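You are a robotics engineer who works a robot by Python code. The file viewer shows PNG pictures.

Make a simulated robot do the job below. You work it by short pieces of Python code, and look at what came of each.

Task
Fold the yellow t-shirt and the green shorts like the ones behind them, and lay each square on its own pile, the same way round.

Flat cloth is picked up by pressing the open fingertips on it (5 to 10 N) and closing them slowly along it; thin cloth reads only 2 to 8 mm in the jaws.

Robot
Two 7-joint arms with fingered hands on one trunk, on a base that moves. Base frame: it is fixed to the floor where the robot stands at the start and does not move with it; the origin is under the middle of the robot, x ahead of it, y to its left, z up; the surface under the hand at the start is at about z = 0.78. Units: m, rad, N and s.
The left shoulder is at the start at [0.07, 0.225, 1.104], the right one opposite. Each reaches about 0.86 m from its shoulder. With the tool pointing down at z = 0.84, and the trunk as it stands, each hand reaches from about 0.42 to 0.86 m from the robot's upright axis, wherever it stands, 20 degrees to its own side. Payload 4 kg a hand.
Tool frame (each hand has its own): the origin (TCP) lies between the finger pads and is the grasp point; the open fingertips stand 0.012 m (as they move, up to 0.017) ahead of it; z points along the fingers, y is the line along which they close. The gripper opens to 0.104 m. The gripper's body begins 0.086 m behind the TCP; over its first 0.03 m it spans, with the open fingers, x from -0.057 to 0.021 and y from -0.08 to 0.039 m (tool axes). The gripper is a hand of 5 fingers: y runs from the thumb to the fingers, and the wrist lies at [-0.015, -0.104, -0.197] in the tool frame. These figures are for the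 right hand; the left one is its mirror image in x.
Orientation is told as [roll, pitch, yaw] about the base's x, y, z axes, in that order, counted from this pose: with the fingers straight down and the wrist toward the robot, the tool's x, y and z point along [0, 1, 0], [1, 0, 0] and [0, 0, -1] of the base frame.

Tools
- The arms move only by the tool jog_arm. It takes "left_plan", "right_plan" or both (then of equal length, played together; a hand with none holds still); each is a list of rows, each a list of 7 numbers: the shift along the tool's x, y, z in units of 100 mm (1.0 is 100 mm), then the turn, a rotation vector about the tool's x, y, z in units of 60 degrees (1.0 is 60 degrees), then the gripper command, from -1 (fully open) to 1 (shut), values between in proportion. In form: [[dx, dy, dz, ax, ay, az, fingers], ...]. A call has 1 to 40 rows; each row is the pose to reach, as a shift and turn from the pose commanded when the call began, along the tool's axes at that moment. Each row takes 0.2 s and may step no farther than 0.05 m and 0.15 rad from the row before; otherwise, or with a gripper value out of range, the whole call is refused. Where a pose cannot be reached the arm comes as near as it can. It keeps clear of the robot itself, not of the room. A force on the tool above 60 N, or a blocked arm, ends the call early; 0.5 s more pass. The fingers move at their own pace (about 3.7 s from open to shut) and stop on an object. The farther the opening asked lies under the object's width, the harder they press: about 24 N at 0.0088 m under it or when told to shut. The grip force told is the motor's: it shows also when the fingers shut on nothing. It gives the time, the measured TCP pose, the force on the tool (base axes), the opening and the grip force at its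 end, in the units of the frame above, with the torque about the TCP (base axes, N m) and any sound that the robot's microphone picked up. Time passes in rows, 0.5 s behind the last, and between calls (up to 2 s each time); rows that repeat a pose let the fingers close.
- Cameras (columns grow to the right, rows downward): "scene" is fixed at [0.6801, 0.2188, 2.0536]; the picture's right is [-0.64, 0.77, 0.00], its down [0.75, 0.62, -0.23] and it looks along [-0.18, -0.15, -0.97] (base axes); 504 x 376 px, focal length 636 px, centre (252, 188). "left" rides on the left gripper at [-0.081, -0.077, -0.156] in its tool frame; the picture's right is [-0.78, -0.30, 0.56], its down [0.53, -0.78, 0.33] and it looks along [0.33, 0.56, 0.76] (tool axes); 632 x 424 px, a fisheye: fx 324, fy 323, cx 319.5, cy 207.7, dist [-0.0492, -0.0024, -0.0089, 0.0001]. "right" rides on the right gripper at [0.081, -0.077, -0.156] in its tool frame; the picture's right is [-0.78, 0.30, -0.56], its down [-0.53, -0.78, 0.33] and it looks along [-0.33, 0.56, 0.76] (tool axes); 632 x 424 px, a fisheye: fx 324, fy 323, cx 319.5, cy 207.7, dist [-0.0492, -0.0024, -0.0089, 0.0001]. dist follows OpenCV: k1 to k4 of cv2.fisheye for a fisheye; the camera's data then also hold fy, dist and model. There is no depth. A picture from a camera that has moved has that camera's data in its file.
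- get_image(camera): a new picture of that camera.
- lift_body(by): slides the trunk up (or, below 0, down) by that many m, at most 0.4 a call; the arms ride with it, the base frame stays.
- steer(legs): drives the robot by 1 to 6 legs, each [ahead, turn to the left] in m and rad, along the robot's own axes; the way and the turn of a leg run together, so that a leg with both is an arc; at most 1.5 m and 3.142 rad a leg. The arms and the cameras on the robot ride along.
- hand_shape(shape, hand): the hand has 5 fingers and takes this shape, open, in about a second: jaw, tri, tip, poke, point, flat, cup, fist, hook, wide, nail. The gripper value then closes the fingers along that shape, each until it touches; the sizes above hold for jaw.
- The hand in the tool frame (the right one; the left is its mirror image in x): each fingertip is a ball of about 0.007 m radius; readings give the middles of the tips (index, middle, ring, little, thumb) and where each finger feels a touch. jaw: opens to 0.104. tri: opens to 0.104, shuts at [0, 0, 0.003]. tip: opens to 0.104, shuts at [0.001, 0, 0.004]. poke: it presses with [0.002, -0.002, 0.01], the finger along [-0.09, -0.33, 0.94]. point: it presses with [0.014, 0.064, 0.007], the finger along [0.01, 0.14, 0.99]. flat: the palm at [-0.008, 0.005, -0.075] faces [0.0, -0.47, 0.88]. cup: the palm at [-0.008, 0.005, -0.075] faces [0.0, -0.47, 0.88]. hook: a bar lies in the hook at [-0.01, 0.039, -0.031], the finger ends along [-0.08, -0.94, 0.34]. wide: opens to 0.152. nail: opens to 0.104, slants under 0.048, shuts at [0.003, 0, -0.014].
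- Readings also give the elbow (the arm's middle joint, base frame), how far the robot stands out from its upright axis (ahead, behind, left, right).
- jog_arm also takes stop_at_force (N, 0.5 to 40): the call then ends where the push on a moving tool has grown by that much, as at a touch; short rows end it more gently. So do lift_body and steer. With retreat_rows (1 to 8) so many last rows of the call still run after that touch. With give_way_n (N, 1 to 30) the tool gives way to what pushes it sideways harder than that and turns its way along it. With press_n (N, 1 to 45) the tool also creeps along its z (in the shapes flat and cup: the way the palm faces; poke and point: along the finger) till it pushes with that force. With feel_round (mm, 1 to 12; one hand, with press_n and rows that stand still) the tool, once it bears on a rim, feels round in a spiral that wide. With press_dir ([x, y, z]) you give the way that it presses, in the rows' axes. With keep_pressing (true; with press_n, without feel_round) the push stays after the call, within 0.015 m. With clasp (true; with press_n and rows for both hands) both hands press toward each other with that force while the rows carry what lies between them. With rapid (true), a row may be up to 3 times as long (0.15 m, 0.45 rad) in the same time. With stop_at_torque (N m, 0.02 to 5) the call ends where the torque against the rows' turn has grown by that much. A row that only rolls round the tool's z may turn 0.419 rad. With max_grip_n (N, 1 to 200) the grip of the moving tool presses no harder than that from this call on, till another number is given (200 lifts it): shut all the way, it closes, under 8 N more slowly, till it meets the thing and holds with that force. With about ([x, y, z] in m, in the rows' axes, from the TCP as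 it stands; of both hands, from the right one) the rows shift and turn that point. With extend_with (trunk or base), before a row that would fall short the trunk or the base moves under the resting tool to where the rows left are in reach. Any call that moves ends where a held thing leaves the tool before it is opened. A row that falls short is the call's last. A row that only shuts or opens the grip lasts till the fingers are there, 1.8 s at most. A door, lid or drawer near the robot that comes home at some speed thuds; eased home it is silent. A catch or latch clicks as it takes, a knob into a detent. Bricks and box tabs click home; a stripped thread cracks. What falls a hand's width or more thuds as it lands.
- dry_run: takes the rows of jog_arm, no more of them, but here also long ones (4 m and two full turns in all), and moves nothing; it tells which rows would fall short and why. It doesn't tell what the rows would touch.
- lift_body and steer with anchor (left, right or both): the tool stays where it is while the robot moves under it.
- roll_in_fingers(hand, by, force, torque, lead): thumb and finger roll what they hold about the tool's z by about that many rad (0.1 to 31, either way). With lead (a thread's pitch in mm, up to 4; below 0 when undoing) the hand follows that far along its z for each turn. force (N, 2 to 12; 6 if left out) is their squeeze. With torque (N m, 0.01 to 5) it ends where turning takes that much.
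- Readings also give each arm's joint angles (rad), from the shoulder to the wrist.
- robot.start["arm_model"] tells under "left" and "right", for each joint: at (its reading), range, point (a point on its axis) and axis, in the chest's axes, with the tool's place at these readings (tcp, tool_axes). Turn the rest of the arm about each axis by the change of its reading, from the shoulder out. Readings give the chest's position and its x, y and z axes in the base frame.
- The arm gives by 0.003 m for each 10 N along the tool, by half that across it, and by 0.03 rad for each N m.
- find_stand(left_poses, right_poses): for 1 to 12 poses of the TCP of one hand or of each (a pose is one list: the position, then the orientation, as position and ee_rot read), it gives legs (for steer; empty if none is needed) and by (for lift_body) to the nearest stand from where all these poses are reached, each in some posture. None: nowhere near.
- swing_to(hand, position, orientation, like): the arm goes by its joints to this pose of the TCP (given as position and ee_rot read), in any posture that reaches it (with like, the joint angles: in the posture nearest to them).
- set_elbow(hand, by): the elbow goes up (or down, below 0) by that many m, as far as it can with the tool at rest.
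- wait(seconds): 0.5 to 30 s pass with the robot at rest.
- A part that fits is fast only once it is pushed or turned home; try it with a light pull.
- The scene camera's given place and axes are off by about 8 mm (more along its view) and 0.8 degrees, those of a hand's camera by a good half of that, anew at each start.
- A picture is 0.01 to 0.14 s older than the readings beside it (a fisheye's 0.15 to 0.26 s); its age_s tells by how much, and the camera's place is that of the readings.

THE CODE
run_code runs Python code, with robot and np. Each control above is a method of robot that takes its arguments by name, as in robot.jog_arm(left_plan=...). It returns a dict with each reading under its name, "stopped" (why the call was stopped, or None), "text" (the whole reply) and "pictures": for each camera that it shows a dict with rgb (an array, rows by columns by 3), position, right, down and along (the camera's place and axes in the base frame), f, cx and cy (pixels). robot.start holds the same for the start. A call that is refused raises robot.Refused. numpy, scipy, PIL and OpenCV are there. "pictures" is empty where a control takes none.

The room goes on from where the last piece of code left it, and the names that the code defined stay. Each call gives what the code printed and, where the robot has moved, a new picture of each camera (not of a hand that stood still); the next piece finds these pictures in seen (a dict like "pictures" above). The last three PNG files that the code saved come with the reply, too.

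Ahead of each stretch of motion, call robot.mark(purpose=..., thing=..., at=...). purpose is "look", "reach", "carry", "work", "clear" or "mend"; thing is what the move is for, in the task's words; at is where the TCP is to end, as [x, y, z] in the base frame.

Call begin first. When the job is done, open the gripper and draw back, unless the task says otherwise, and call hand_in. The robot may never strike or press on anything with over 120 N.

Request:
begin()

```text
The code runs in /workdir/runs/start0.
t: 0.0
left_position: [0.4768, 0.1742, 1.0503]
left_ee_rot: [0.0, 0.002, 0.0]
left_wrist_force: [0.0, 0.0, 0.0]
left_torque: [0.0, 0.0, 0.0]
left_grip_width: 0.1037
left_finger_force: 0.1
left_shape: jaw
left_fingertips: [[-0.0066, 0.0575, 0.0023], [0.0114, 0.0596, 0.0043], [0.0285, 0.06, 0.0002], [0.0424, 0.0572, -0.019], [0.0001, -0.0584, 0.0011]]
left_joint angles: [1.702, 0.887, -1.206, 2.162, 1.281, -1.707, 1.199]
left_elbow: [0.29, 0.469, 1.141]
right_position: [0.4544, -0.2486, 1.0976]
right_ee_rot: [0.0, 0.0, 0.0]
right_wrist_force: [0.0, 0.0, 0.0]
right_torque: [0.0, 0.0, 0.0]
right_grip_width: 0.1037
right_finger_force: 0.0
right_shape: jaw
right_fingertips: [[0.0057, 0.0589, 0.0035], [-0.0107, 0.0589, 0.0038], [-0.0283, 0.0591, 0.0003], [-0.0441, 0.057, -0.0193], [0.0001, -0.0592, 0.002]]
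right_joint angles: [1.848, 1.11, -1.196, 2.149, 1.459, -1.695, 1.002]
right_elbow: [0.225, -0.512, 1.156]
trunk travel left (down, up): [-0.599, 0.341]
robot x, y, heading: [0.0022, -0.0018, -0.0]
stands out: [0.55, 0.27, 0.54, 0.58]
chest position: [0.0002, 0.0, 1.1044]
chest axes: [[1.0, 0.0, -0.0001], [0.0, 1.0, 0.0], [0.0001, 0.0, 1.0]]
at 0 s; pictures: scene, right, left
```

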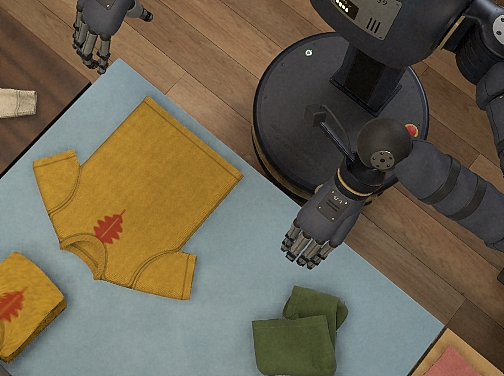

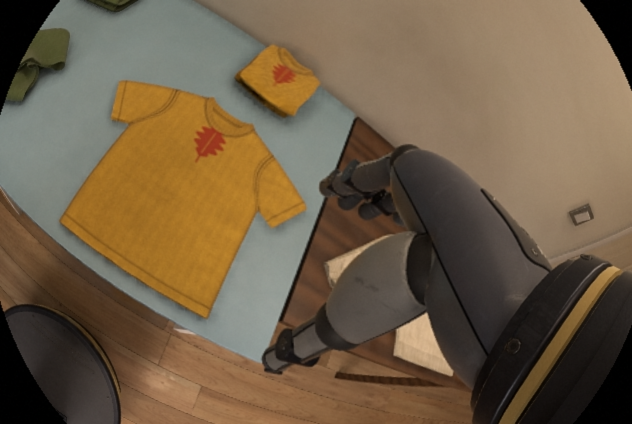

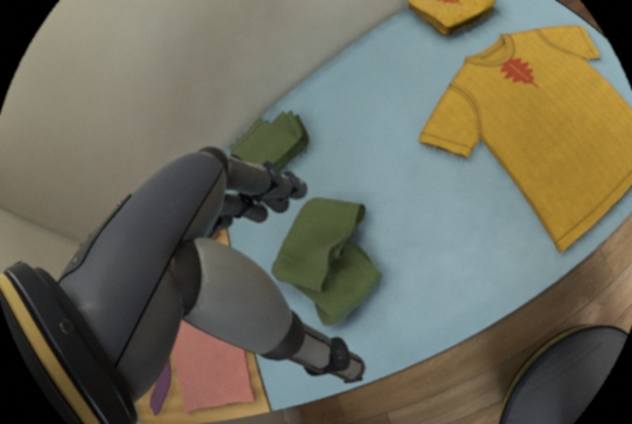

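```python
import numpy as np, cv2
from PIL import Image
S=robot.start
print(S.keys())
for k,p in S['pictures'].items():
    print(k,{kk:(vv if kk!='rgb' else vv.shape) for kk,vv in p.items()})
print(S['arm_model'])
def proj(p,P):
    P=np.asarray(P,float); d=P-np.array(p['position'])
    x=d@np.array(p['right']); y=d@np.array(p['down']); z=d@np.array(p['along'])
    if p.get('dist') is not None and p.get('model','').find('fish')>=0:
        r=np.hypot(x,y); th=np.arctan2(r,z); k=p['dist']
        thd=th*(1+k[0]*th**2+k[1]*th**4+k[2]*th**6+k[3]*th**8)
        s=thd/np.maximum(r,1e-9)
        u=p['f']*x*s+p['cx']; v=p.get('fy',p['f'])*y*s+p['cy']
        u=np.where(th>1.45,-1e4,u)
    else:
        u=p['f']*x/z+p['cx']; v=p.get('fy',p['f'])*y/z+p['cy']
    return np.stack([u,v],-1)
def ray(p,u,v):
    x=(u-p['cx'])/p['f']; y=(v-p['cy'])/p.get('fy',p['f'])
    if p.get('dist') is not None and p.get('model','').find('fish')>=0:
        thd=np.hypot(x,y); th=thd; k=p['dist']
        for i in range(30): th=thd/(1+k[0]*th**2+k[1]*th**4+k[2]*th**6+k[3]*th**8)
        s=np.sin(th)/max(thd,1e-9); d=np.array([x*s,y*s,np.cos(th)])
    else: d=np.array([x,y,1.0])
    d=d[0]*np.array(p['right'])+d[1]*np.array(p['down'])+d[2]*np.array(p['along'])
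    return d/np.linalg.norm(d)
def unproj(p,u,v,z=0.78):
    d=ray(p,u,v); o=np.array(p['position']); return o+d*(z-o[2])/d[2]
def top(p,z=0.78,xr=(0.25,1.15),yr=(-0.7,0.7),res=0.00125,grid=0.1):
    xs=np.arange(xr[1],xr[0],-res); ys=np.arange(yr[1],yr[0],-res)
    X,Y=np.meshgrid(xs,ys,indexing='ij')
    uv=proj(p,np.stack([X,Y,np.full_like(X,z)],-1)).astype(np.float32)
    im=cv2.remap(np.ascontiguousarray(p['rgb']),uv[...,0],uv[...,1],cv2.INTER_CUBIC)
    if grid:
        ov=im.copy()
        for x in np.arange(np.ceil(xr[0]/grid)*grid,xr[1],grid):
            r=int(round((xr[1]-x)/res)); cv2.line(ov,(0,r),(im.shape[1],r),(255,255,255),1); cv2.putText(im,'%.2f'%x,(2,r-2),0,0.4,(255,255,255),1);cv2.putText(ov,'%.2f'%x,(2,r-2),0,0.4,(255,255,255),1)
        for y in np.arange(np.ceil(yr[0]/grid)*grid,yr[1],grid):
            c=int(round((yr[1]-y)/res)); cv2.line(ov,(c,0),(c,im.shape[0]),(255,255,255),1); cv2.putText(im,'%.2f'%y,(c+2,12),0,0.4,(255,255,255),1);cv2.putText(ov,'%.2f'%y,(c+2,12),0,0.4,(255,255,255),1)
        im=cv2.addWeighted(im,0.75,ov,0.25,0)
    return im
def save(im,n): Image.fromarray(im).save(n)
P0=S['pictures']
for k in P0: save(top(P0[k]),'top_%s.png'%k)
```

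```text
dict_keys(['stopped', 'text', 't', 'left_position', 'left_ee_rot', 'left_wrist_force', 'left_torque', 'left_grip_width', 'left_finger_force', 'left_shape', 'left_fingertips', 'left_joint angles', 'left_elbow', 'right_position', 'right_ee_rot', 'right_wrist_force', 'right_torque', 'right_grip_width', 'right_finger_force', 'right_shape', 'right_fingertips', 'right_joint angles', 'right_elbow', 'trunk travel left (down, up)', 'robot x, y, heading', 'stands out', 'chest position', 'chest axes', 'pictures', 'arm_model'])
scene {'position': array([0.6801, 0.2188, 2.0536]), 'right': array([-0.6386,  0.7695,  0.    ]), 'down': array([ 0.7489,  0.6215, -0.2303]), 'along': array([-0.1772, -0.1471, -0.9731]), 'f': 636.3, 'cx': 252.0, 'cy': 188.0, 'age_s': 0.025, 'rgb': (376, 504, 3)}
right {'position': array([ 0.3768, -0.1677,  1.2543]), 'right': array([ 0.2961, -0.7771,  0.5554]), 'down': array([-0.7766, -0.5344, -0.3336]), 'along': array([ 0.5561, -0.3326, -0.7617]), 'f': 324.0, 'cx': 319.5, 'cy': 207.7, 'fy': 323.0, 'dist': array([-0.0492, -0.0024, -0.0089,  0.0001]), 'model': 'fisheye', 'age_s': 0.232, 'rgb': (424, 632, 3)}
left {'position': array([0.3995, 0.0932, 1.2059]), 'right': array([-0.2953, -0.7761, -0.5572]), 'down': array([-0.7779,  0.5338, -0.3313]), 'along': array([ 0.5546,  0.3357, -0.7614]), 'f': 324.0, 'cx': 319.5, 'cy': 207.7, 'fy': 323.0, 'dist': array([-0.0492, -0.0024, -0.0089,  0.0001]), 'model': 'fisheye', 'age_s': 0.228, 'rgb': (424, 632, 3)}
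{'left': {'at': [1.70117, 0.8868, -1.20655, 2.16299, 1.28072, -1.70658, 1.19817], 'range': [[-1.15192, 2.96706], [-0.40143, 2.56563], [-2.56563, 2.56563], [0.03491, 2.51327], [-2.86234, 2.86234], [-2.00713, 2.00713], [-3.00197, 3.00197]], 'point': [[0.0698, 0.155, 0.0001], [0.0698, 0.225, 0.0001], [0.1319, 0.3018, 0.0082], [0.29, 0.469, 0.0362], [0.3285, 0.3838, 0.0748], [0.3722, 0.1893, 0.1434], [0.4053, 0.1893, 0.0995]], 'axis': [[0.0, -1.0, 0.0], [-0.1302, 0.0, 0.9915], [-0.6265, -0.7751, -0.0823], [0.3955, -0.2251, -0.8905], [-0.2076, 0.9225, -0.3254], [-0.7442, -0.3648, -0.5596], [-0.601, 0.0001, 0.7993]], 'slides': [False, False, False, False, False, False, False], 'tcp': [0.4765, 0.1742, -0.0539], 'tool_axes': [[-0.0007, 1.0, -0.0006], [1.0, 0.0007, -0.001], [-0.001, -0.0006, -1.0]]}, 'right': {'at': [1.84813, 1.10916, -1.1952, 2.14798, 1.45822, -1.69402, 1.00217], 'range': [[-1.15192, 2.96706], [-0.40143, 2.56563], [-2.56563, 2.56563], [0.03491, 2.51327], [-2.86234, 2.86234], [-2.00713, 2.00713], [-3.00197, 3.00197]], 'point': [[0.0698, -0.155, 0.0001], [0.0698, -0.225, 0.0001], [0.1122, -0.3136, 0.0122], [0.2252, -0.5122, 0.052], [0.2751, -0.4397, 0.1021], [0.3496, -0.2636, 0.1907], [0.3827, -0.2636, 0.1467]], 'axis': [[0.0, -1.0, 0.0], [0.2739, 0.0, -0.9617], [0.4283, -0.8953, 0.122], [-0.5708, -0.1634, 0.8047], [0.3534, 0.8357, 0.4203], [0.6724, -0.5393, 0.507], [0.602, 0.0, -0.7985]], 'slides': [False, False, False, False, False, False, False], 'tcp': [0.4541, -0.2485, -0.0066], 'tool_axes': [[0.0008, 1.0, 0.0006], [1.0, -0.0008, 0.0002], [0.0002, 0.0006, -1.0]]}}
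at 0 s; pictures: top_scene.png, top_right.png, top_left.png
```

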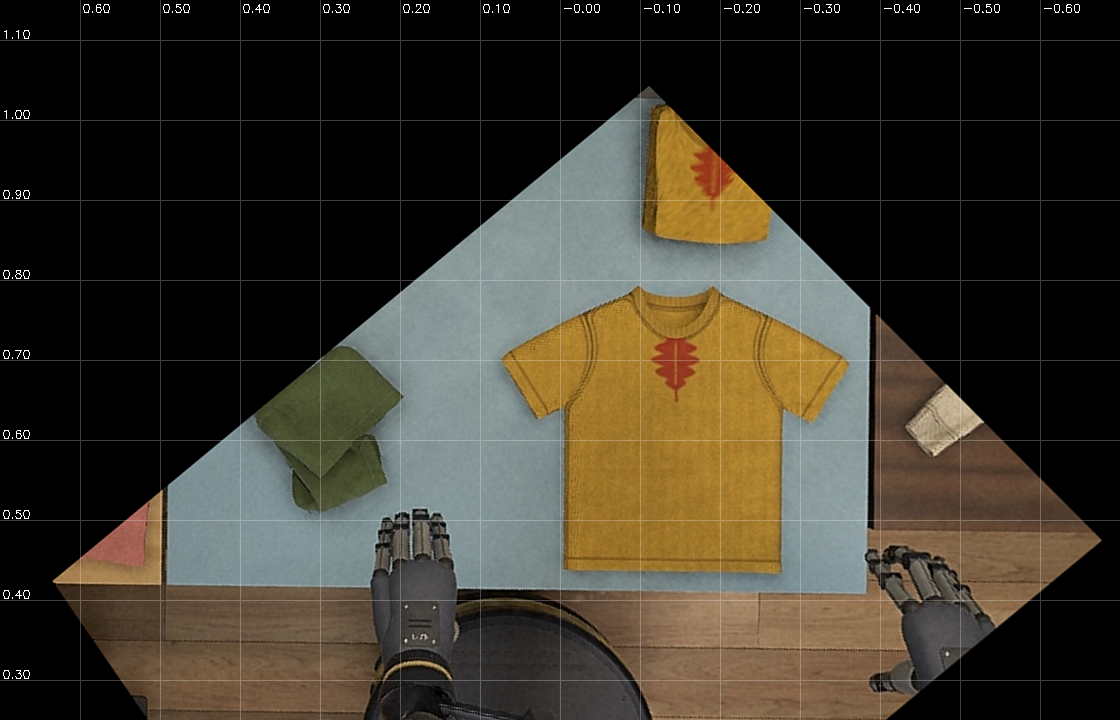

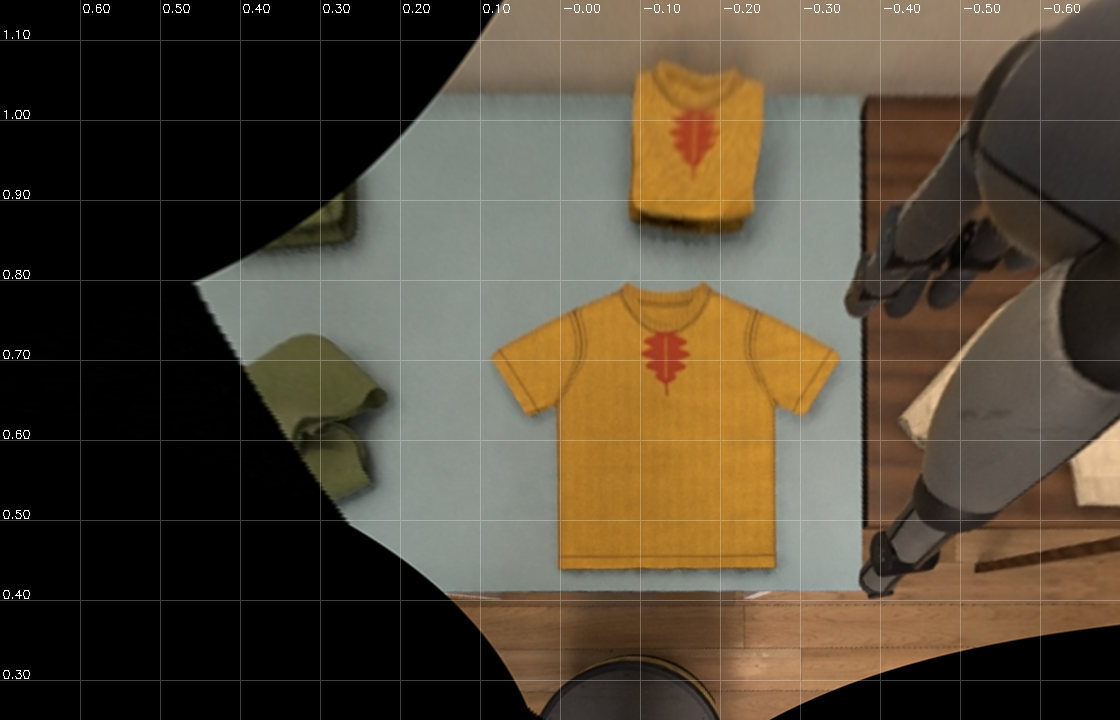

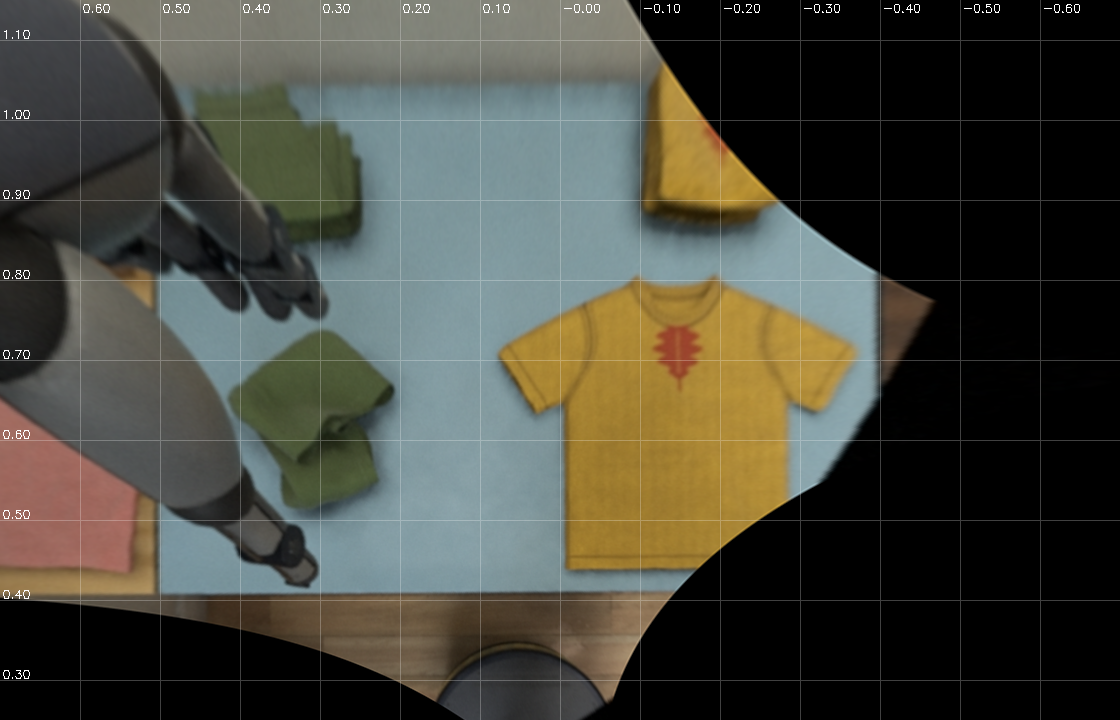

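```python
def grab(cam,n=6):
    ps=[robot.get_image(camera=cam)['pictures'][cam] for i in range(n)]
    p=dict(ps[-1]); p['rgb']=np.mean([q['rgb'].astype(float) for q in ps],0).round().astype(np.uint8); return p
A={k:grab(k) for k in ['scene','left','right']}
def crop(p,u0,v0,u1,v1,s=6,gam=1.0):
    im=p['rgb'][v0:v1,u0:u1]; im=cv2.resize(im,None,fx=s,fy=s,interpolation=cv2.INTER_CUBIC)
    if gam!=1: im=(255*(im/255.)**gam).astype(np.uint8)
    return im
def hcat(*ims):
    h=max(i.shape[0] for i in ims)
    return np.hstack([np.pad(i,((0,h-i.shape[0]),(0,4),(0,0))) for i in ims])
save(hcat(crop(A['scene'],0,240,90,376,6,.8),crop(A['right'],225,30,335,130,7,.8)),'a.png')
save(hcat(crop(A['scene'],240,275,360,376,6,.7),crop(A['left'],260,185,395,335,5,.7)),'b.png')
save(hcat(crop(A['left'],215,95,325,185,7,.7),crop(A['right'],0,0,150,120,4,.7)),'c.png')
```

```text
at 0 s; pictures: a.png, b.png, c.png
```

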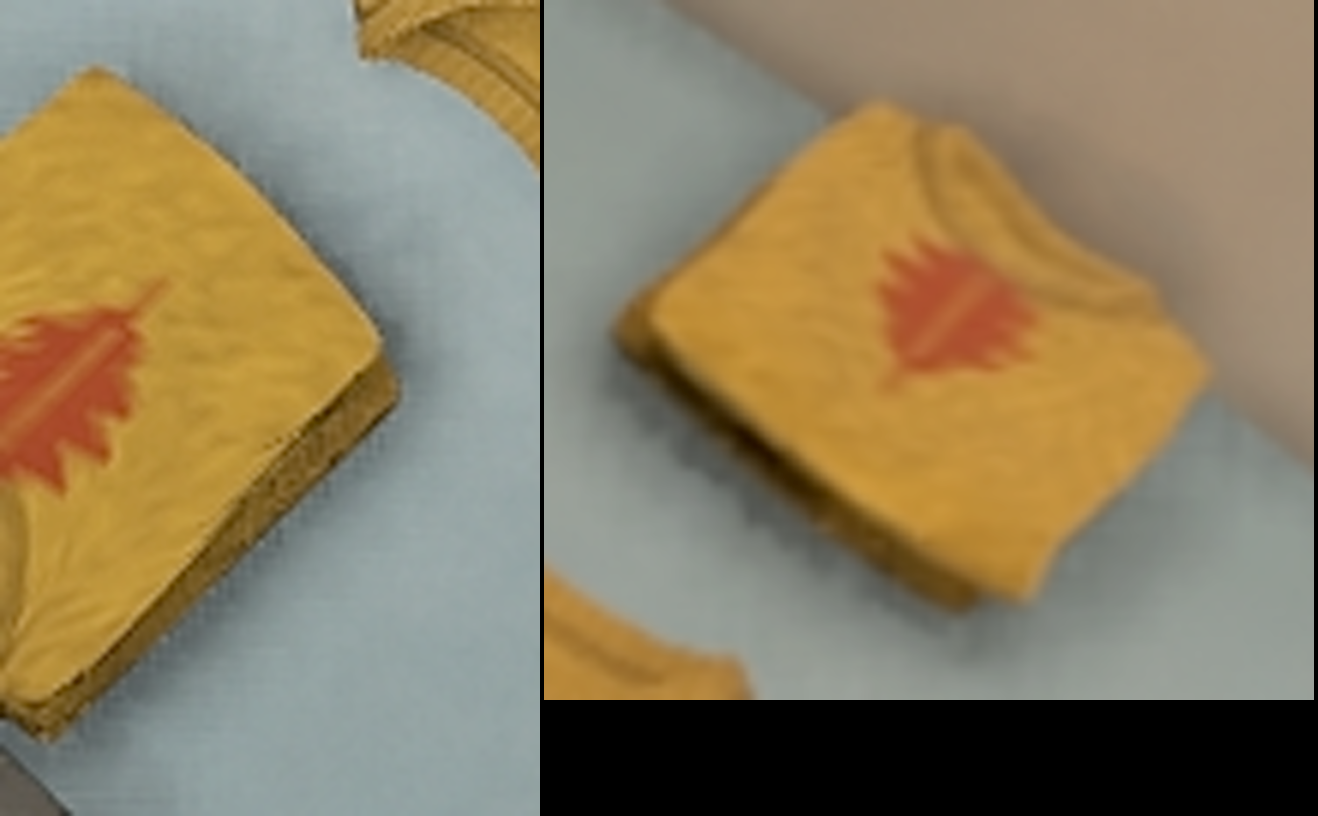

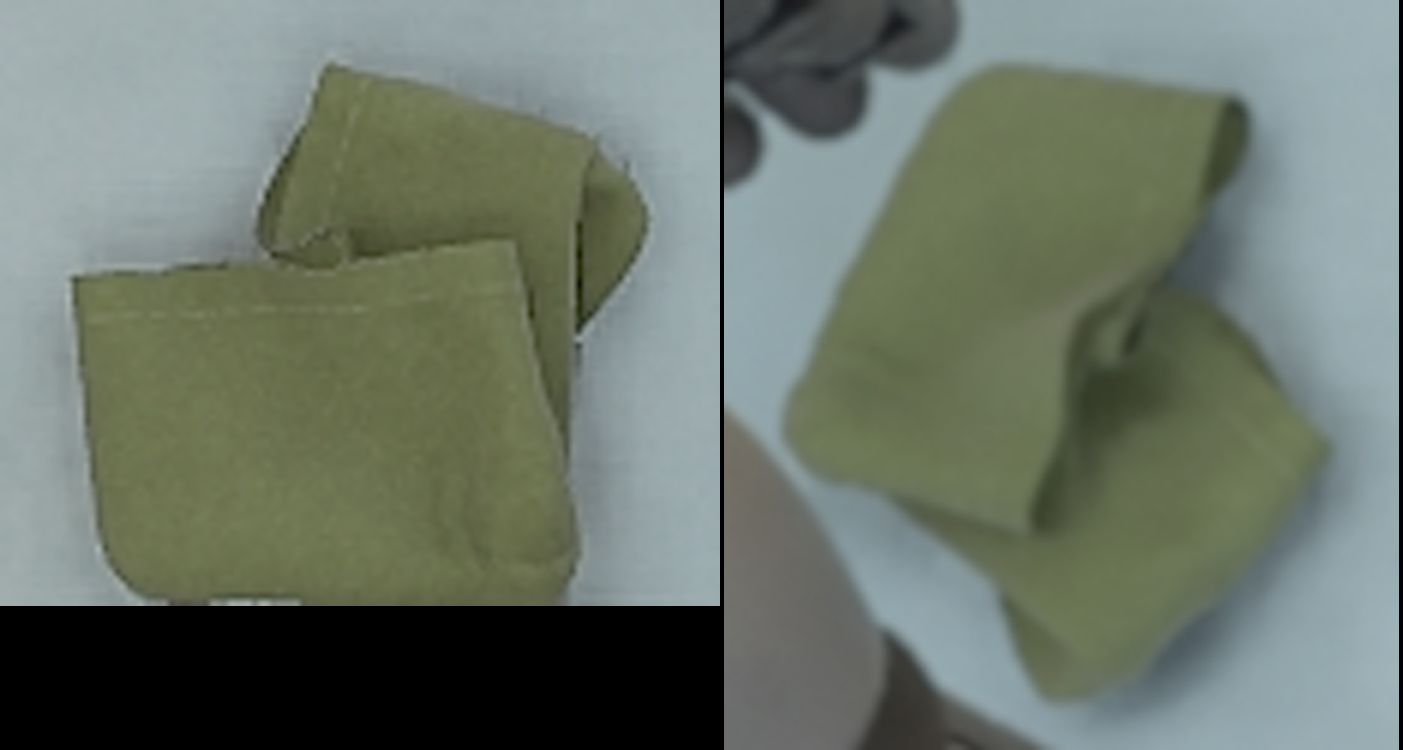

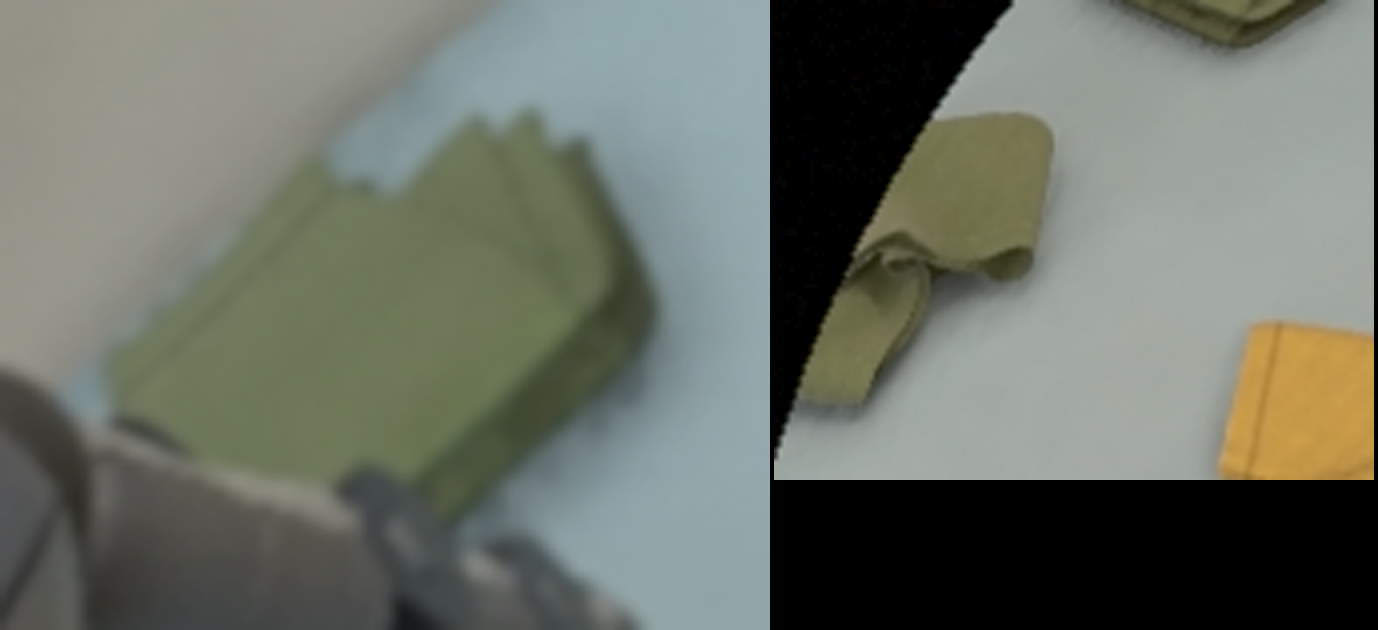

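```python
import os
print(os.cpu_count())
from scipy.spatial.transform import Rotation as Rot
from scipy.optimize import least_squares
def ymask(im):
    f=im.astype(float); return (f[...,0]-f[...,2])/(f.sum(-1)+1)
# enlarged raw views for picking
save(crop(A['scene'],20,80,260,310,5),'a.png')
save(crop(A['right'],50,60,320,330,4),'b.png')
save(crop(A['left'],400,0,632,260,4),'c.png')
```

```text
2
at 0 s; pictures: a.png, b.png, c.png
```

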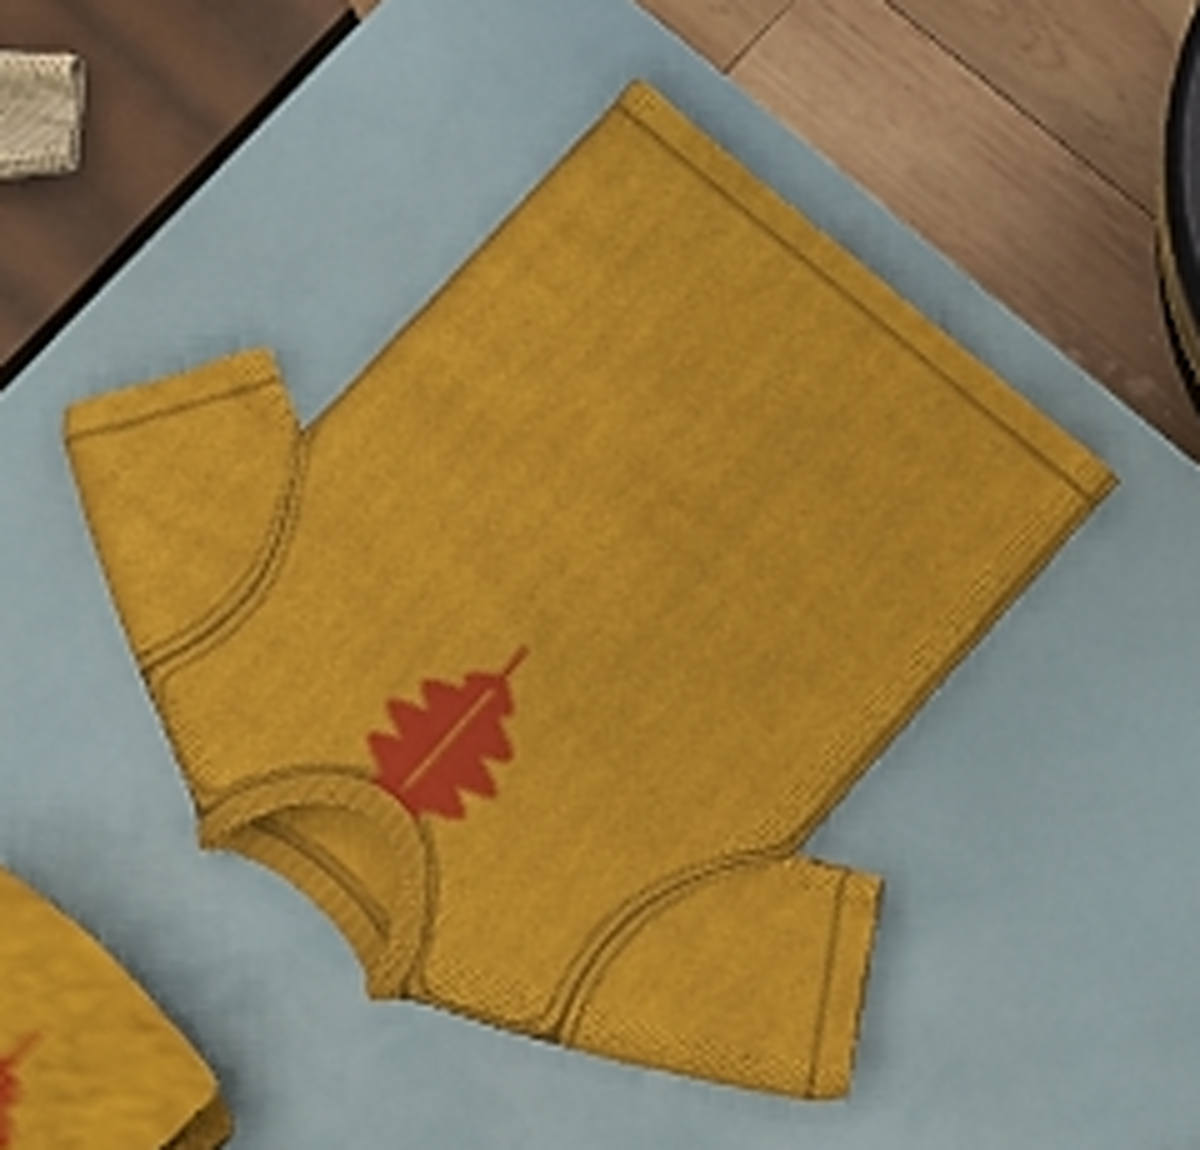

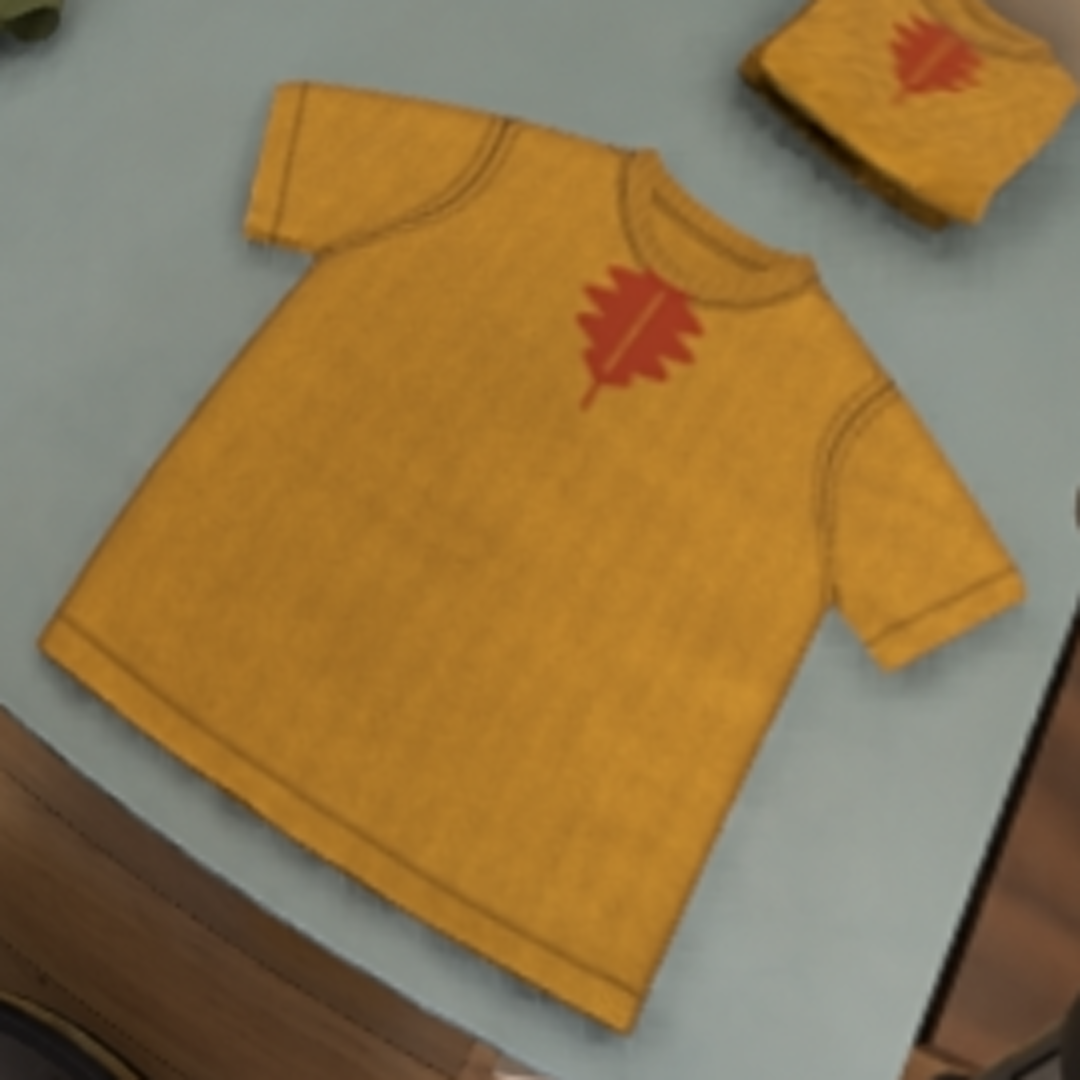

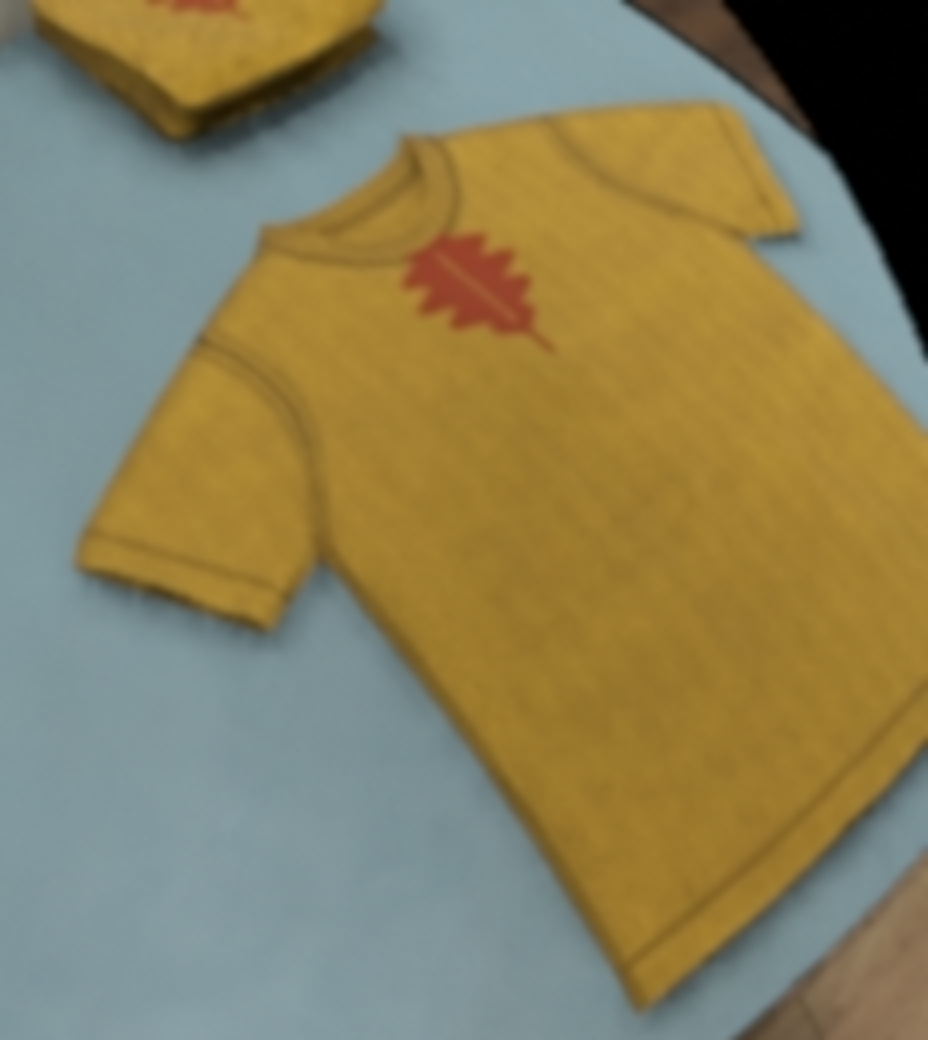

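```python
def px(u0,v0,s,U,V): return (u0+(U+.5)/s-.5, v0+(V+.5)/s-.5)
sc=lambda U,V:px(20,80,5,U,V); rc=lambda U,V:px(50,60,4,U,V); lc=lambda U,V:px(400,0,4,U,V)
sc2=lambda U,V:px(0,240,6,U,V); rc2=lambda U,V:px(225,30,7,U-544,V)
sc3=lambda U,V:px(240,275,6,U,V); lc3=lambda U,V:px(260,185,5,U-724,V)
obs={
'hemL':dict(scene=sc(1119,481),right=rc(39,647),left=lc(642,1012)),
'hemR':dict(scene=sc(638,78),right=rc(628,1035)),
'slLtop':dict(scene=sc(848,1098),right=rc(277,85),left=lc(75,560)),
'slLbot':dict(scene=sc(884,879),right=rc(246,235),left=lc(271,628)),
'slRtop':dict(scene=sc(64,410),right=rc(1028,594),left=lc(727,102)),
'slRbot':dict(scene=sc(271,349),right=rc(890,672),left=lc(803,232)),
'neckL':dict(scene=sc(371,998),right=rc(652,149),left=lc(262,229)),
'neckR':dict(scene=sc(202,848),right=rc(811,257),left=lc(405,137)),
'shL':dict(scene=sc(558,1040),right=rc(512,120),left=lc(200,340)),
'shR':dict(scene=sc(143,670),right=rc(892,382),left=lc(548,119)),
'stem':dict(scene=sc(526,649),right=rc(583,408),left=lc(554,351)),
'pitL':dict(scene=sc(797,851),right=rc(316,255),left=lc(322,555)),
'pitR':dict(scene=sc(304,432),right=rc(833,600)),
'p_stem':dict(scene=sc2(168,280),right=rc2(880,390),left=lc(250,19)),
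'p_nl':dict(scene=sc2(383,345),right=rc2(650,312),left=lc(190,110)),
'p_nr':dict(scene=sc2(95,66),right=rc2(1028,600)),
'p_nl_low':dict(scene=sc2(402,395),right=rc2(612,338),left=lc(178,140)),
's_a':dict(scene=sc3(512,241),left=lc3(1033,530)),
's_b':dict(scene=sc3(75,277),left=lc3(1238,97)),
's_c':dict(scene=sc3(330,65),left=lc3(1332,448)),
}
flat=[k for k in obs if k[:2] not in('p_','s_')]
def corr(p,c):
    q=dict(p); B=np.stack([p['right'],p['down'],p['along']],1).astype(float)
    U_,_,Vt=np.linalg.svd(B); B=U_@Vt
    q['position']=np.array(p['position'])+B@c[:3]; B2=B@Rot.from_rotvec(c[3:]).as_matrix()
    q['right'],q['down'],q['along']=B2.T; return q
cams=['scene','right','left']; names=list(obs)
x0=np.concatenate([np.zeros(18)]+[unproj(A['scene'],*obs[k]['scene'],0.79) for k in names])
def res(x):
    r=[]; C={c:corr(A[c],x[6*i:6*i+6]) for i,c in enumerate(cams)}
    for j,k in enumerate(names):
        P=x[18+3*j:21+3*j]
        for c,uv in obs[k].items(): r+=list((proj(C[c],P)-uv)/(0.6 if k in flat else 1.2))
        if k in flat: r.append((P[2]-0.786)/0.003)
    r+=list(x[0:3]/np.array([.005,.005,.01]))+list(x[3:6]/np.radians(.5))
    for i in (1,2): r+=list(x[6*i:6*i+3]/.003)+list(x[6*i+3:6*i+6]/np.radians(.3))
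    return np.array(r)
sol=least_squares(res,x0); x=sol.x
print(sol.cost)
CAL={c:x[6*i:6*i+6].copy() for i,c in enumerate(cams)}
for c in cams: print(c,(CAL[c][:3]*1000).round(1),np.degrees(CAL[c][3:]).round(2))
for j,k in enumerate(names): print(k,x[18+3*j:21+3*j].round(4))
def cal(p,c): return corr(p,CAL[c])
Ac={c:cal(A[c],c) for c in cams}
save(top(Ac['right'],z=0.82,xr=(0.8,1.1),yr=(-0.3,0.0),res=0.0005,grid=0.05),'a.png')
save(top(Ac['scene'],z=0.82,xr=(0.8,1.1),yr=(-0.3,0.0),res=0.0005,grid=0.05),'b.png')
save(top(Ac['left'],z=0.81,xr=(0.8,1.1),yr=(0.2,0.5),res=0.0005,grid=0.05),'c.png')
```

```text
20.804693066908236
scene [-0.1 -0.3 -5.8] [-0.02  0.11 -0.82]
right [ 2.3  1.1 -1.5] [-0.12  0.11  0.07]
left [1.2 2.  5.2] [-0.08 -0.09  0.2 ]
hemL [ 0.4382 -0.0022  0.7832]
hemR [ 0.4387 -0.2712  0.7865]
slLtop [0.7001 0.0808 0.787 ]
slLbot [0.6269 0.0344 0.7875]
slRtop [ 0.7016 -0.3521  0.7878]
slRbot [ 0.6265 -0.3069  0.7868]
neckL [ 0.7936 -0.0874  0.7849]
neckR [ 0.7944 -0.1827  0.7842]
shL [ 0.7583 -0.0226  0.7861]
shR [ 0.7572 -0.2501  0.7856]
stem [ 0.6512 -0.1376  0.7893]
pitL [0.6401 0.001  0.7867]
pitR [ 0.643  -0.2715  0.7853]
p_stem [ 0.8836 -0.1689  0.8183]
p_nl [ 0.854  -0.1017  0.8159]
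p_nr [ 0.851  -0.2391  0.8133]
p_nl_low [ 0.8651 -0.0934  0.7914]
s_a [0.553  0.3023 0.8279]
s_b [0.6512 0.2039 0.8024]
s_c [0.5439 0.2239 0.7936]
at 0 s; pictures: a.png, b.png, c.png
```

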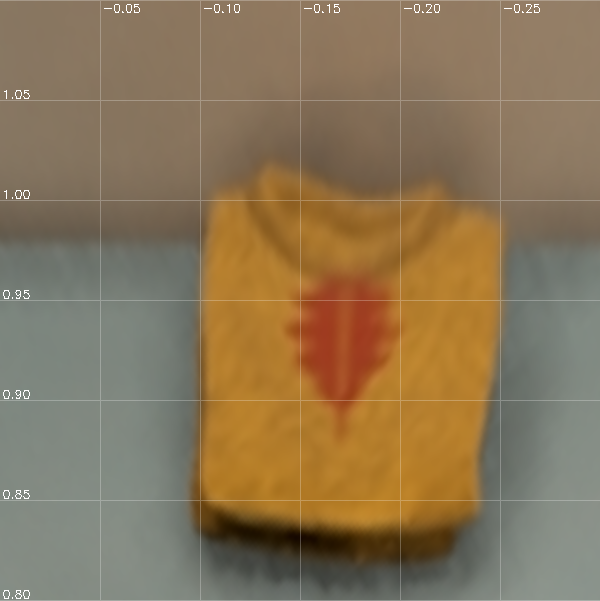

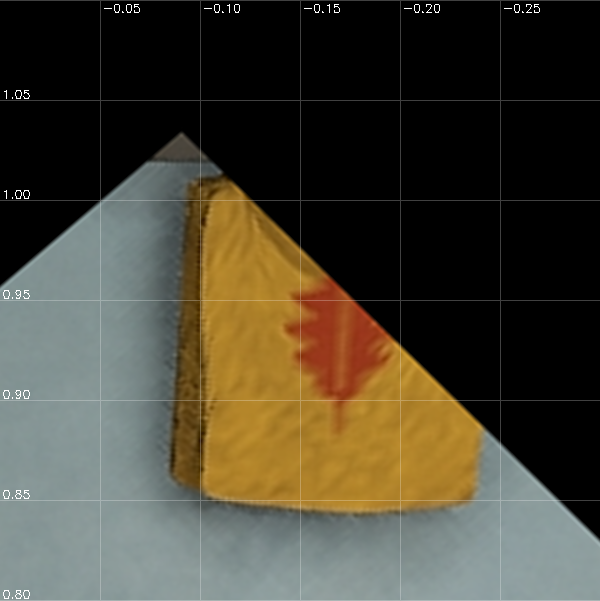

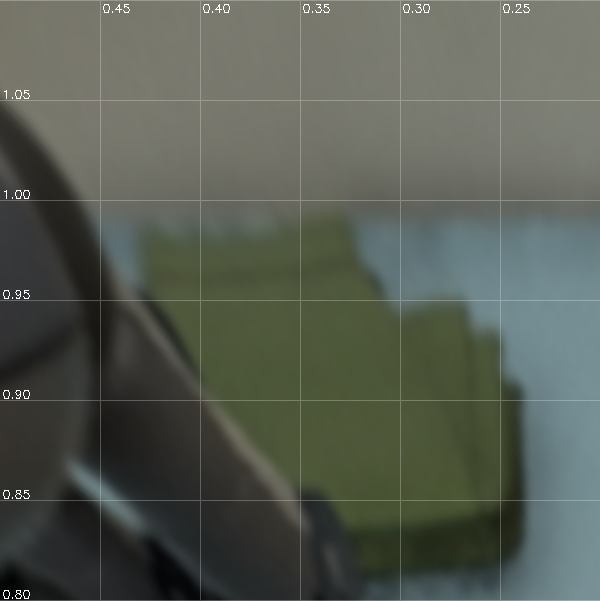

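```python
from scipy.interpolate import PchipInterpolator
R0=np.array([[0,1,0],[1,0,0],[0,0,-1.]])
def RR(r=0,p=0,y=0): return Rot.from_euler('xyz',[r,p,y],degrees=True).as_matrix()@R0
def gcmd(w): return float(np.clip(1-2*w/0.104,-1,1))
LAST=dict(S)
CMD={h:dict(p=np.array(S[h+'_position'],float),e=np.degrees(S[h+'_ee_rot']),w=0.104) for h in('left','right')}
def K(p,e=None,w=None): return dict(p=None if p is None else np.array(p,float),e=None if e is None else np.array(e,float),w=w)
def keys_arr(h,keys):
    c=CMD[h]; out=[np.r_[c['p'],c['e'],c['w']]]
    for k in keys:
        v=out[-1].copy()
        if k['p'] is not None: v[:3]=k['p']
        if k['e'] is not None: v[3:6]=k['e']
        if k['w'] is not None: v[6]=k['w']
        out.append(v)
    return np.array(out)
def torows(h,V):
    c=CMD[h]; Rc=RR(*c['e']); rows=[]
    for v in V:
        d=Rc.T@(v[:3]-c['p'])/0.1; a=Rot.from_matrix(Rc.T@RR(*v[3:6])).as_rotvec()/np.radians(60)
        rows.append([*map(float,d),*map(float,a),gcmd(v[6])])
    return rows
def interp(h,keys,ns):
    A_=keys_arr(h,keys); t=np.r_[0,np.cumsum(ns)].astype(float)
    # pad with rests so that the path eases in and out
    f=PchipInterpolator(np.r_[-1,t,t[-1]+1],np.vstack([A_[0],A_,A_[-1]]))
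    return f(np.arange(1,t[-1]+1))
def stepchk(h,V):
    c=CMD[h]; W=np.vstack([np.r_[c['p'],c['e'],c['w']],V])
    dp=np.linalg.norm(np.diff(W[:,:3],axis=0),axis=1).max()
    da=max(Rot.from_matrix(RR(*W[i,3:6]).T@RR(*W[i+1,3:6])).magnitude() for i in range(len(W)-1))
    return round(dp,3),round(da,3)
def brief(r):
    print('t',r['t'],'stopped',r['stopped'])
    for h in('left','right'):
        print(' ',h,np.round(r[h+'_position'],4),np.degrees(r[h+'_ee_rot']).round(1),'F',r[h+'_wrist_force'],'w',r[h+'_grip_width'],'gf',r[h+'_finger_force'],'elb',r[h+'_elbow'])
    ex=[l for l in r['text'].split('\n') if not any(l.startswith(s) for s in('t:','left_','right_','trunk','robot x','stands','chest'))]
    print('  ',' | '.join(ex), '| chest z',r['chest position'][2],'base',r['robot x, y, heading'])
    for l in r['text'].split('\n'):
        if 'touch' in l and l not in ex: print('  ',l)
def play(VL=None,VR=None,dry=False,**kw):
    global LAST
    a={}; Vs={'left':VL,'right':VR}
    for h,V in Vs.items():
        if V is not None: a[h+'_plan']=torows(h,V)
    if dry:
        print({h:stepchk(h,V) for h,V in Vs.items() if V is not None}); r=robot.dry_run(**a); print(r['text']); return r
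    r=robot.jog_arm(**a,**kw); LAST=r
    for h,V in Vs.items():
        if V is None: continue
        v=V[-1]; CMD[h]=dict(p=v[:3].copy(),e=v[3:6].copy(),w=float(v[6]))
        m=np.array(r[h+'_position'])
        if r['stopped'] or 'press_n' in kw or np.linalg.norm(m-v[:3])>0.004:
            CMD[h]['p']=m-np.array(r[h+'_wrist_force'])*np.array([0,0,0.0003 if 'press_n' in kw else 0])
            me=np.degrees(r[h+'_ee_rot'])
            if Rot.from_matrix(RR(*me).T@RR(*v[3:6])).magnitude()>0.03: CMD[h]['e']=me; print('!! orientation resync',h)
            if 'press_n' not in kw: print('!! resync',h,(m-v[:3]).round(4))
    brief(r); return r
def move(L=None,R=None,ns=None,dry=False,**kw):
    return play(interp('left',L,ns) if L else None,interp('right',R,ns) if R else None,dry=dry,**kw)
def dry(L=None,R=None):
    a={}
    if L: a['left_plan']=torows('left',keys_arr('left',L)[1:])
    if R: a['right_plan']=torows('right',keys_arr('right',R)[1:])
    r=robot.dry_run(**a); print(r['text']); return r
c0=-0.1367; c1=-0.08; hw=0.11
def pair(x,c,z,hw,pitch=0,yaw=15,w=None,roll=0): return K([x,c+hw,z],[-roll,pitch,-yaw],w),K([x,c-hw,z],[roll,pitch,yaw],w)
ks=[pair(0.467,c0,0.87,hw,w=0.035),pair(0.467,c0,0.80,hw),pair(0.467,c0+.02,0.95,hw,-10),pair(0.45,c1,1.13,hw,-15),pair(0.6,c1,1.02,hw,-5),pair(0.78,c1,0.81,hw,0)]
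dry([k[0] for k in ks],[k[1] for k in ks])
```

```text
every row is in reach
left fingertips at the last pose, as now bent (base frame): [[0.835, 0.009, 0.807], [0.84, 0.025, 0.806], [0.845, 0.042, 0.81], [0.846, 0.057, 0.829], [0.723, 0.045, 0.808]]
right fingertips at the last pose, as now bent (base frame): [[0.834, -0.169, 0.807], [0.84, -0.185, 0.806], [0.844, -0.202, 0.81], [0.846, -0.217, 0.829], [0.723, -0.205, 0.808]]
at 0 s; pictures: scene
```

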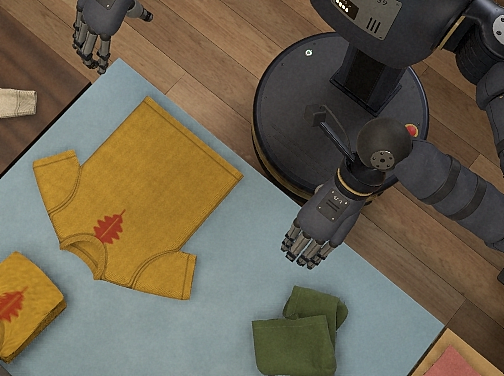

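```python
robot.mark(purpose='reach',thing='yellow t-shirt',at=[0.466,c0+hw,0.80])
ks=[pair(0.466,c0,0.90,hw+0.008,yaw=13,w=0.05),pair(0.466,c0,0.815,hw,w=0.036)]
r=move([k[0] for k in ks],[k[1] for k in ks],[10,5])
print(r['left_fingertips'],r['right_fingertips'])
```

```text
t 3.5 stopped None
  left [ 0.466  -0.0273  0.8148] [  0.1   0.  -14.8] F [1.1, 0.8, 0.8] w 0.0333 gf 0.0 elb [0.376, 0.324, 1.027]
  right [ 0.4659 -0.2468  0.8149] [ 0.1 -0.1 14.7] F [-1.1, 0.4, -0.1] w 0.0355 gf 0.0 elb [0.185, -0.533, 1.066]
   left joints allow a turn about the tool's z of: [4.014, -1.745] | right joints allow a turn about the tool's z of: [2.094, -3.665] | chest z 1.1042 base [0.0022, -0.0018, -0.0]
[[-0.0064, 0.0245, 0.0031], [0.0104, 0.025, 0.0034], [0.0268, 0.0258, 0.0003], [0.0438, 0.0282, -0.0121], [0.0001, -0.0245, 0.003]] [[0.0054, 0.0236, 0.0038], [-0.0108, 0.0251, 0.0044], [-0.0272, 0.0265, 0.0004], [-0.0428, 0.0301, -0.0124], [-0.0004, -0.0258, 0.0024]]
at 4 s; pictures: scene, right, left
```

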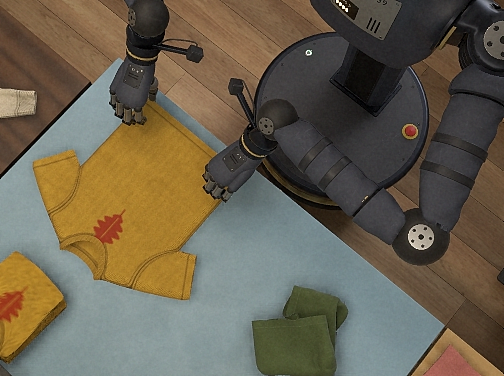

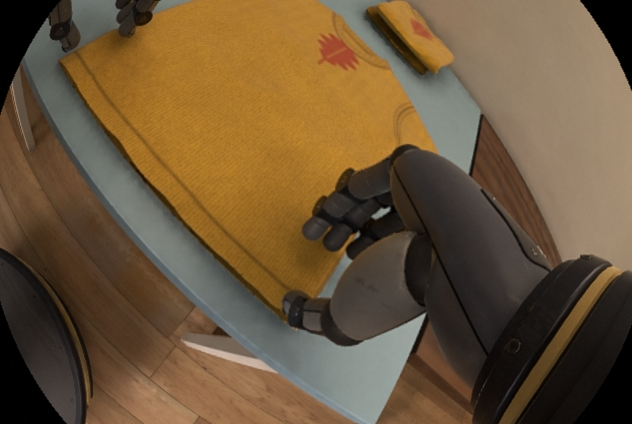

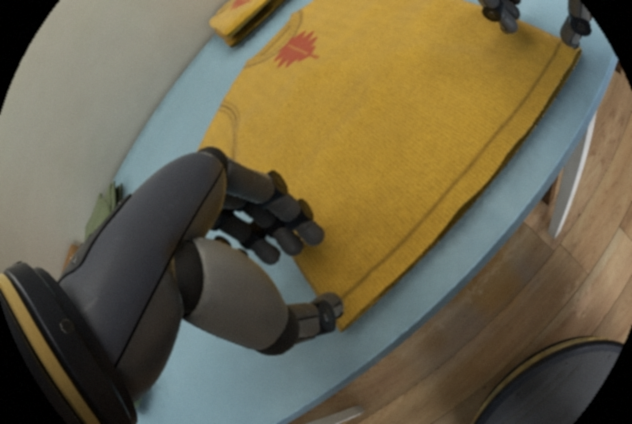

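```python
def tips(h,r=None):
    r=r or LAST
    return np.array(r[h+'_position'])+np.array(r[h+'_fingertips'])@RR(*np.degrees(r[h+'_ee_rot'])).T
def draw(p,pts,u0,v0,u1,v1,s=4,gam=.85,col=(255,0,0)):
    im=crop(p,u0,v0,u1,v1,s,gam).copy()
    for pt,cl in pts:
        for uv in np.atleast_2d(proj(p,pt)):
            cv2.circle(im,(int((uv[0]-u0+.5)*s),int((uv[1]-v0+.5)*s)),3,cl,-1)
    return im
B={k:grab(k,4) for k in cams}; RB=dict(LAST)
ims=[]
for h in('left','right'):
    T=tips(h); G=T.copy(); G[:,2]=0.786
    ims.append(draw(cal(B[h],h),[(T,(255,0,0)),(G,(0,0,255)),(np.array([[0.4382,-0.0022,0.785],[0.4387,-0.2712,0.785]]),(0,255,0))],235,180,395,360))
save(hcat(*ims),'a.png')
save(hcat(*[top(cal(B[h],h),z=0.785,xr=(0.38,0.82),yr=(-0.34,0.06),res=0.0006,grid=0.05) for h in('left','right')]),'b.png')
for h,uv in(('right',(181,340)),('left',(556,238)),('right',(33,152))):
    print(h,unproj(cal(B[h],h),*uv,0.0))
```

```text
right [ 0.44328462 -0.34105254  0.        ]
left [ 0.43914888 -0.34520676  0.        ]
right [0.4549855  0.44755233 0.        ]
at 4 s; pictures: a.png, b.png
```

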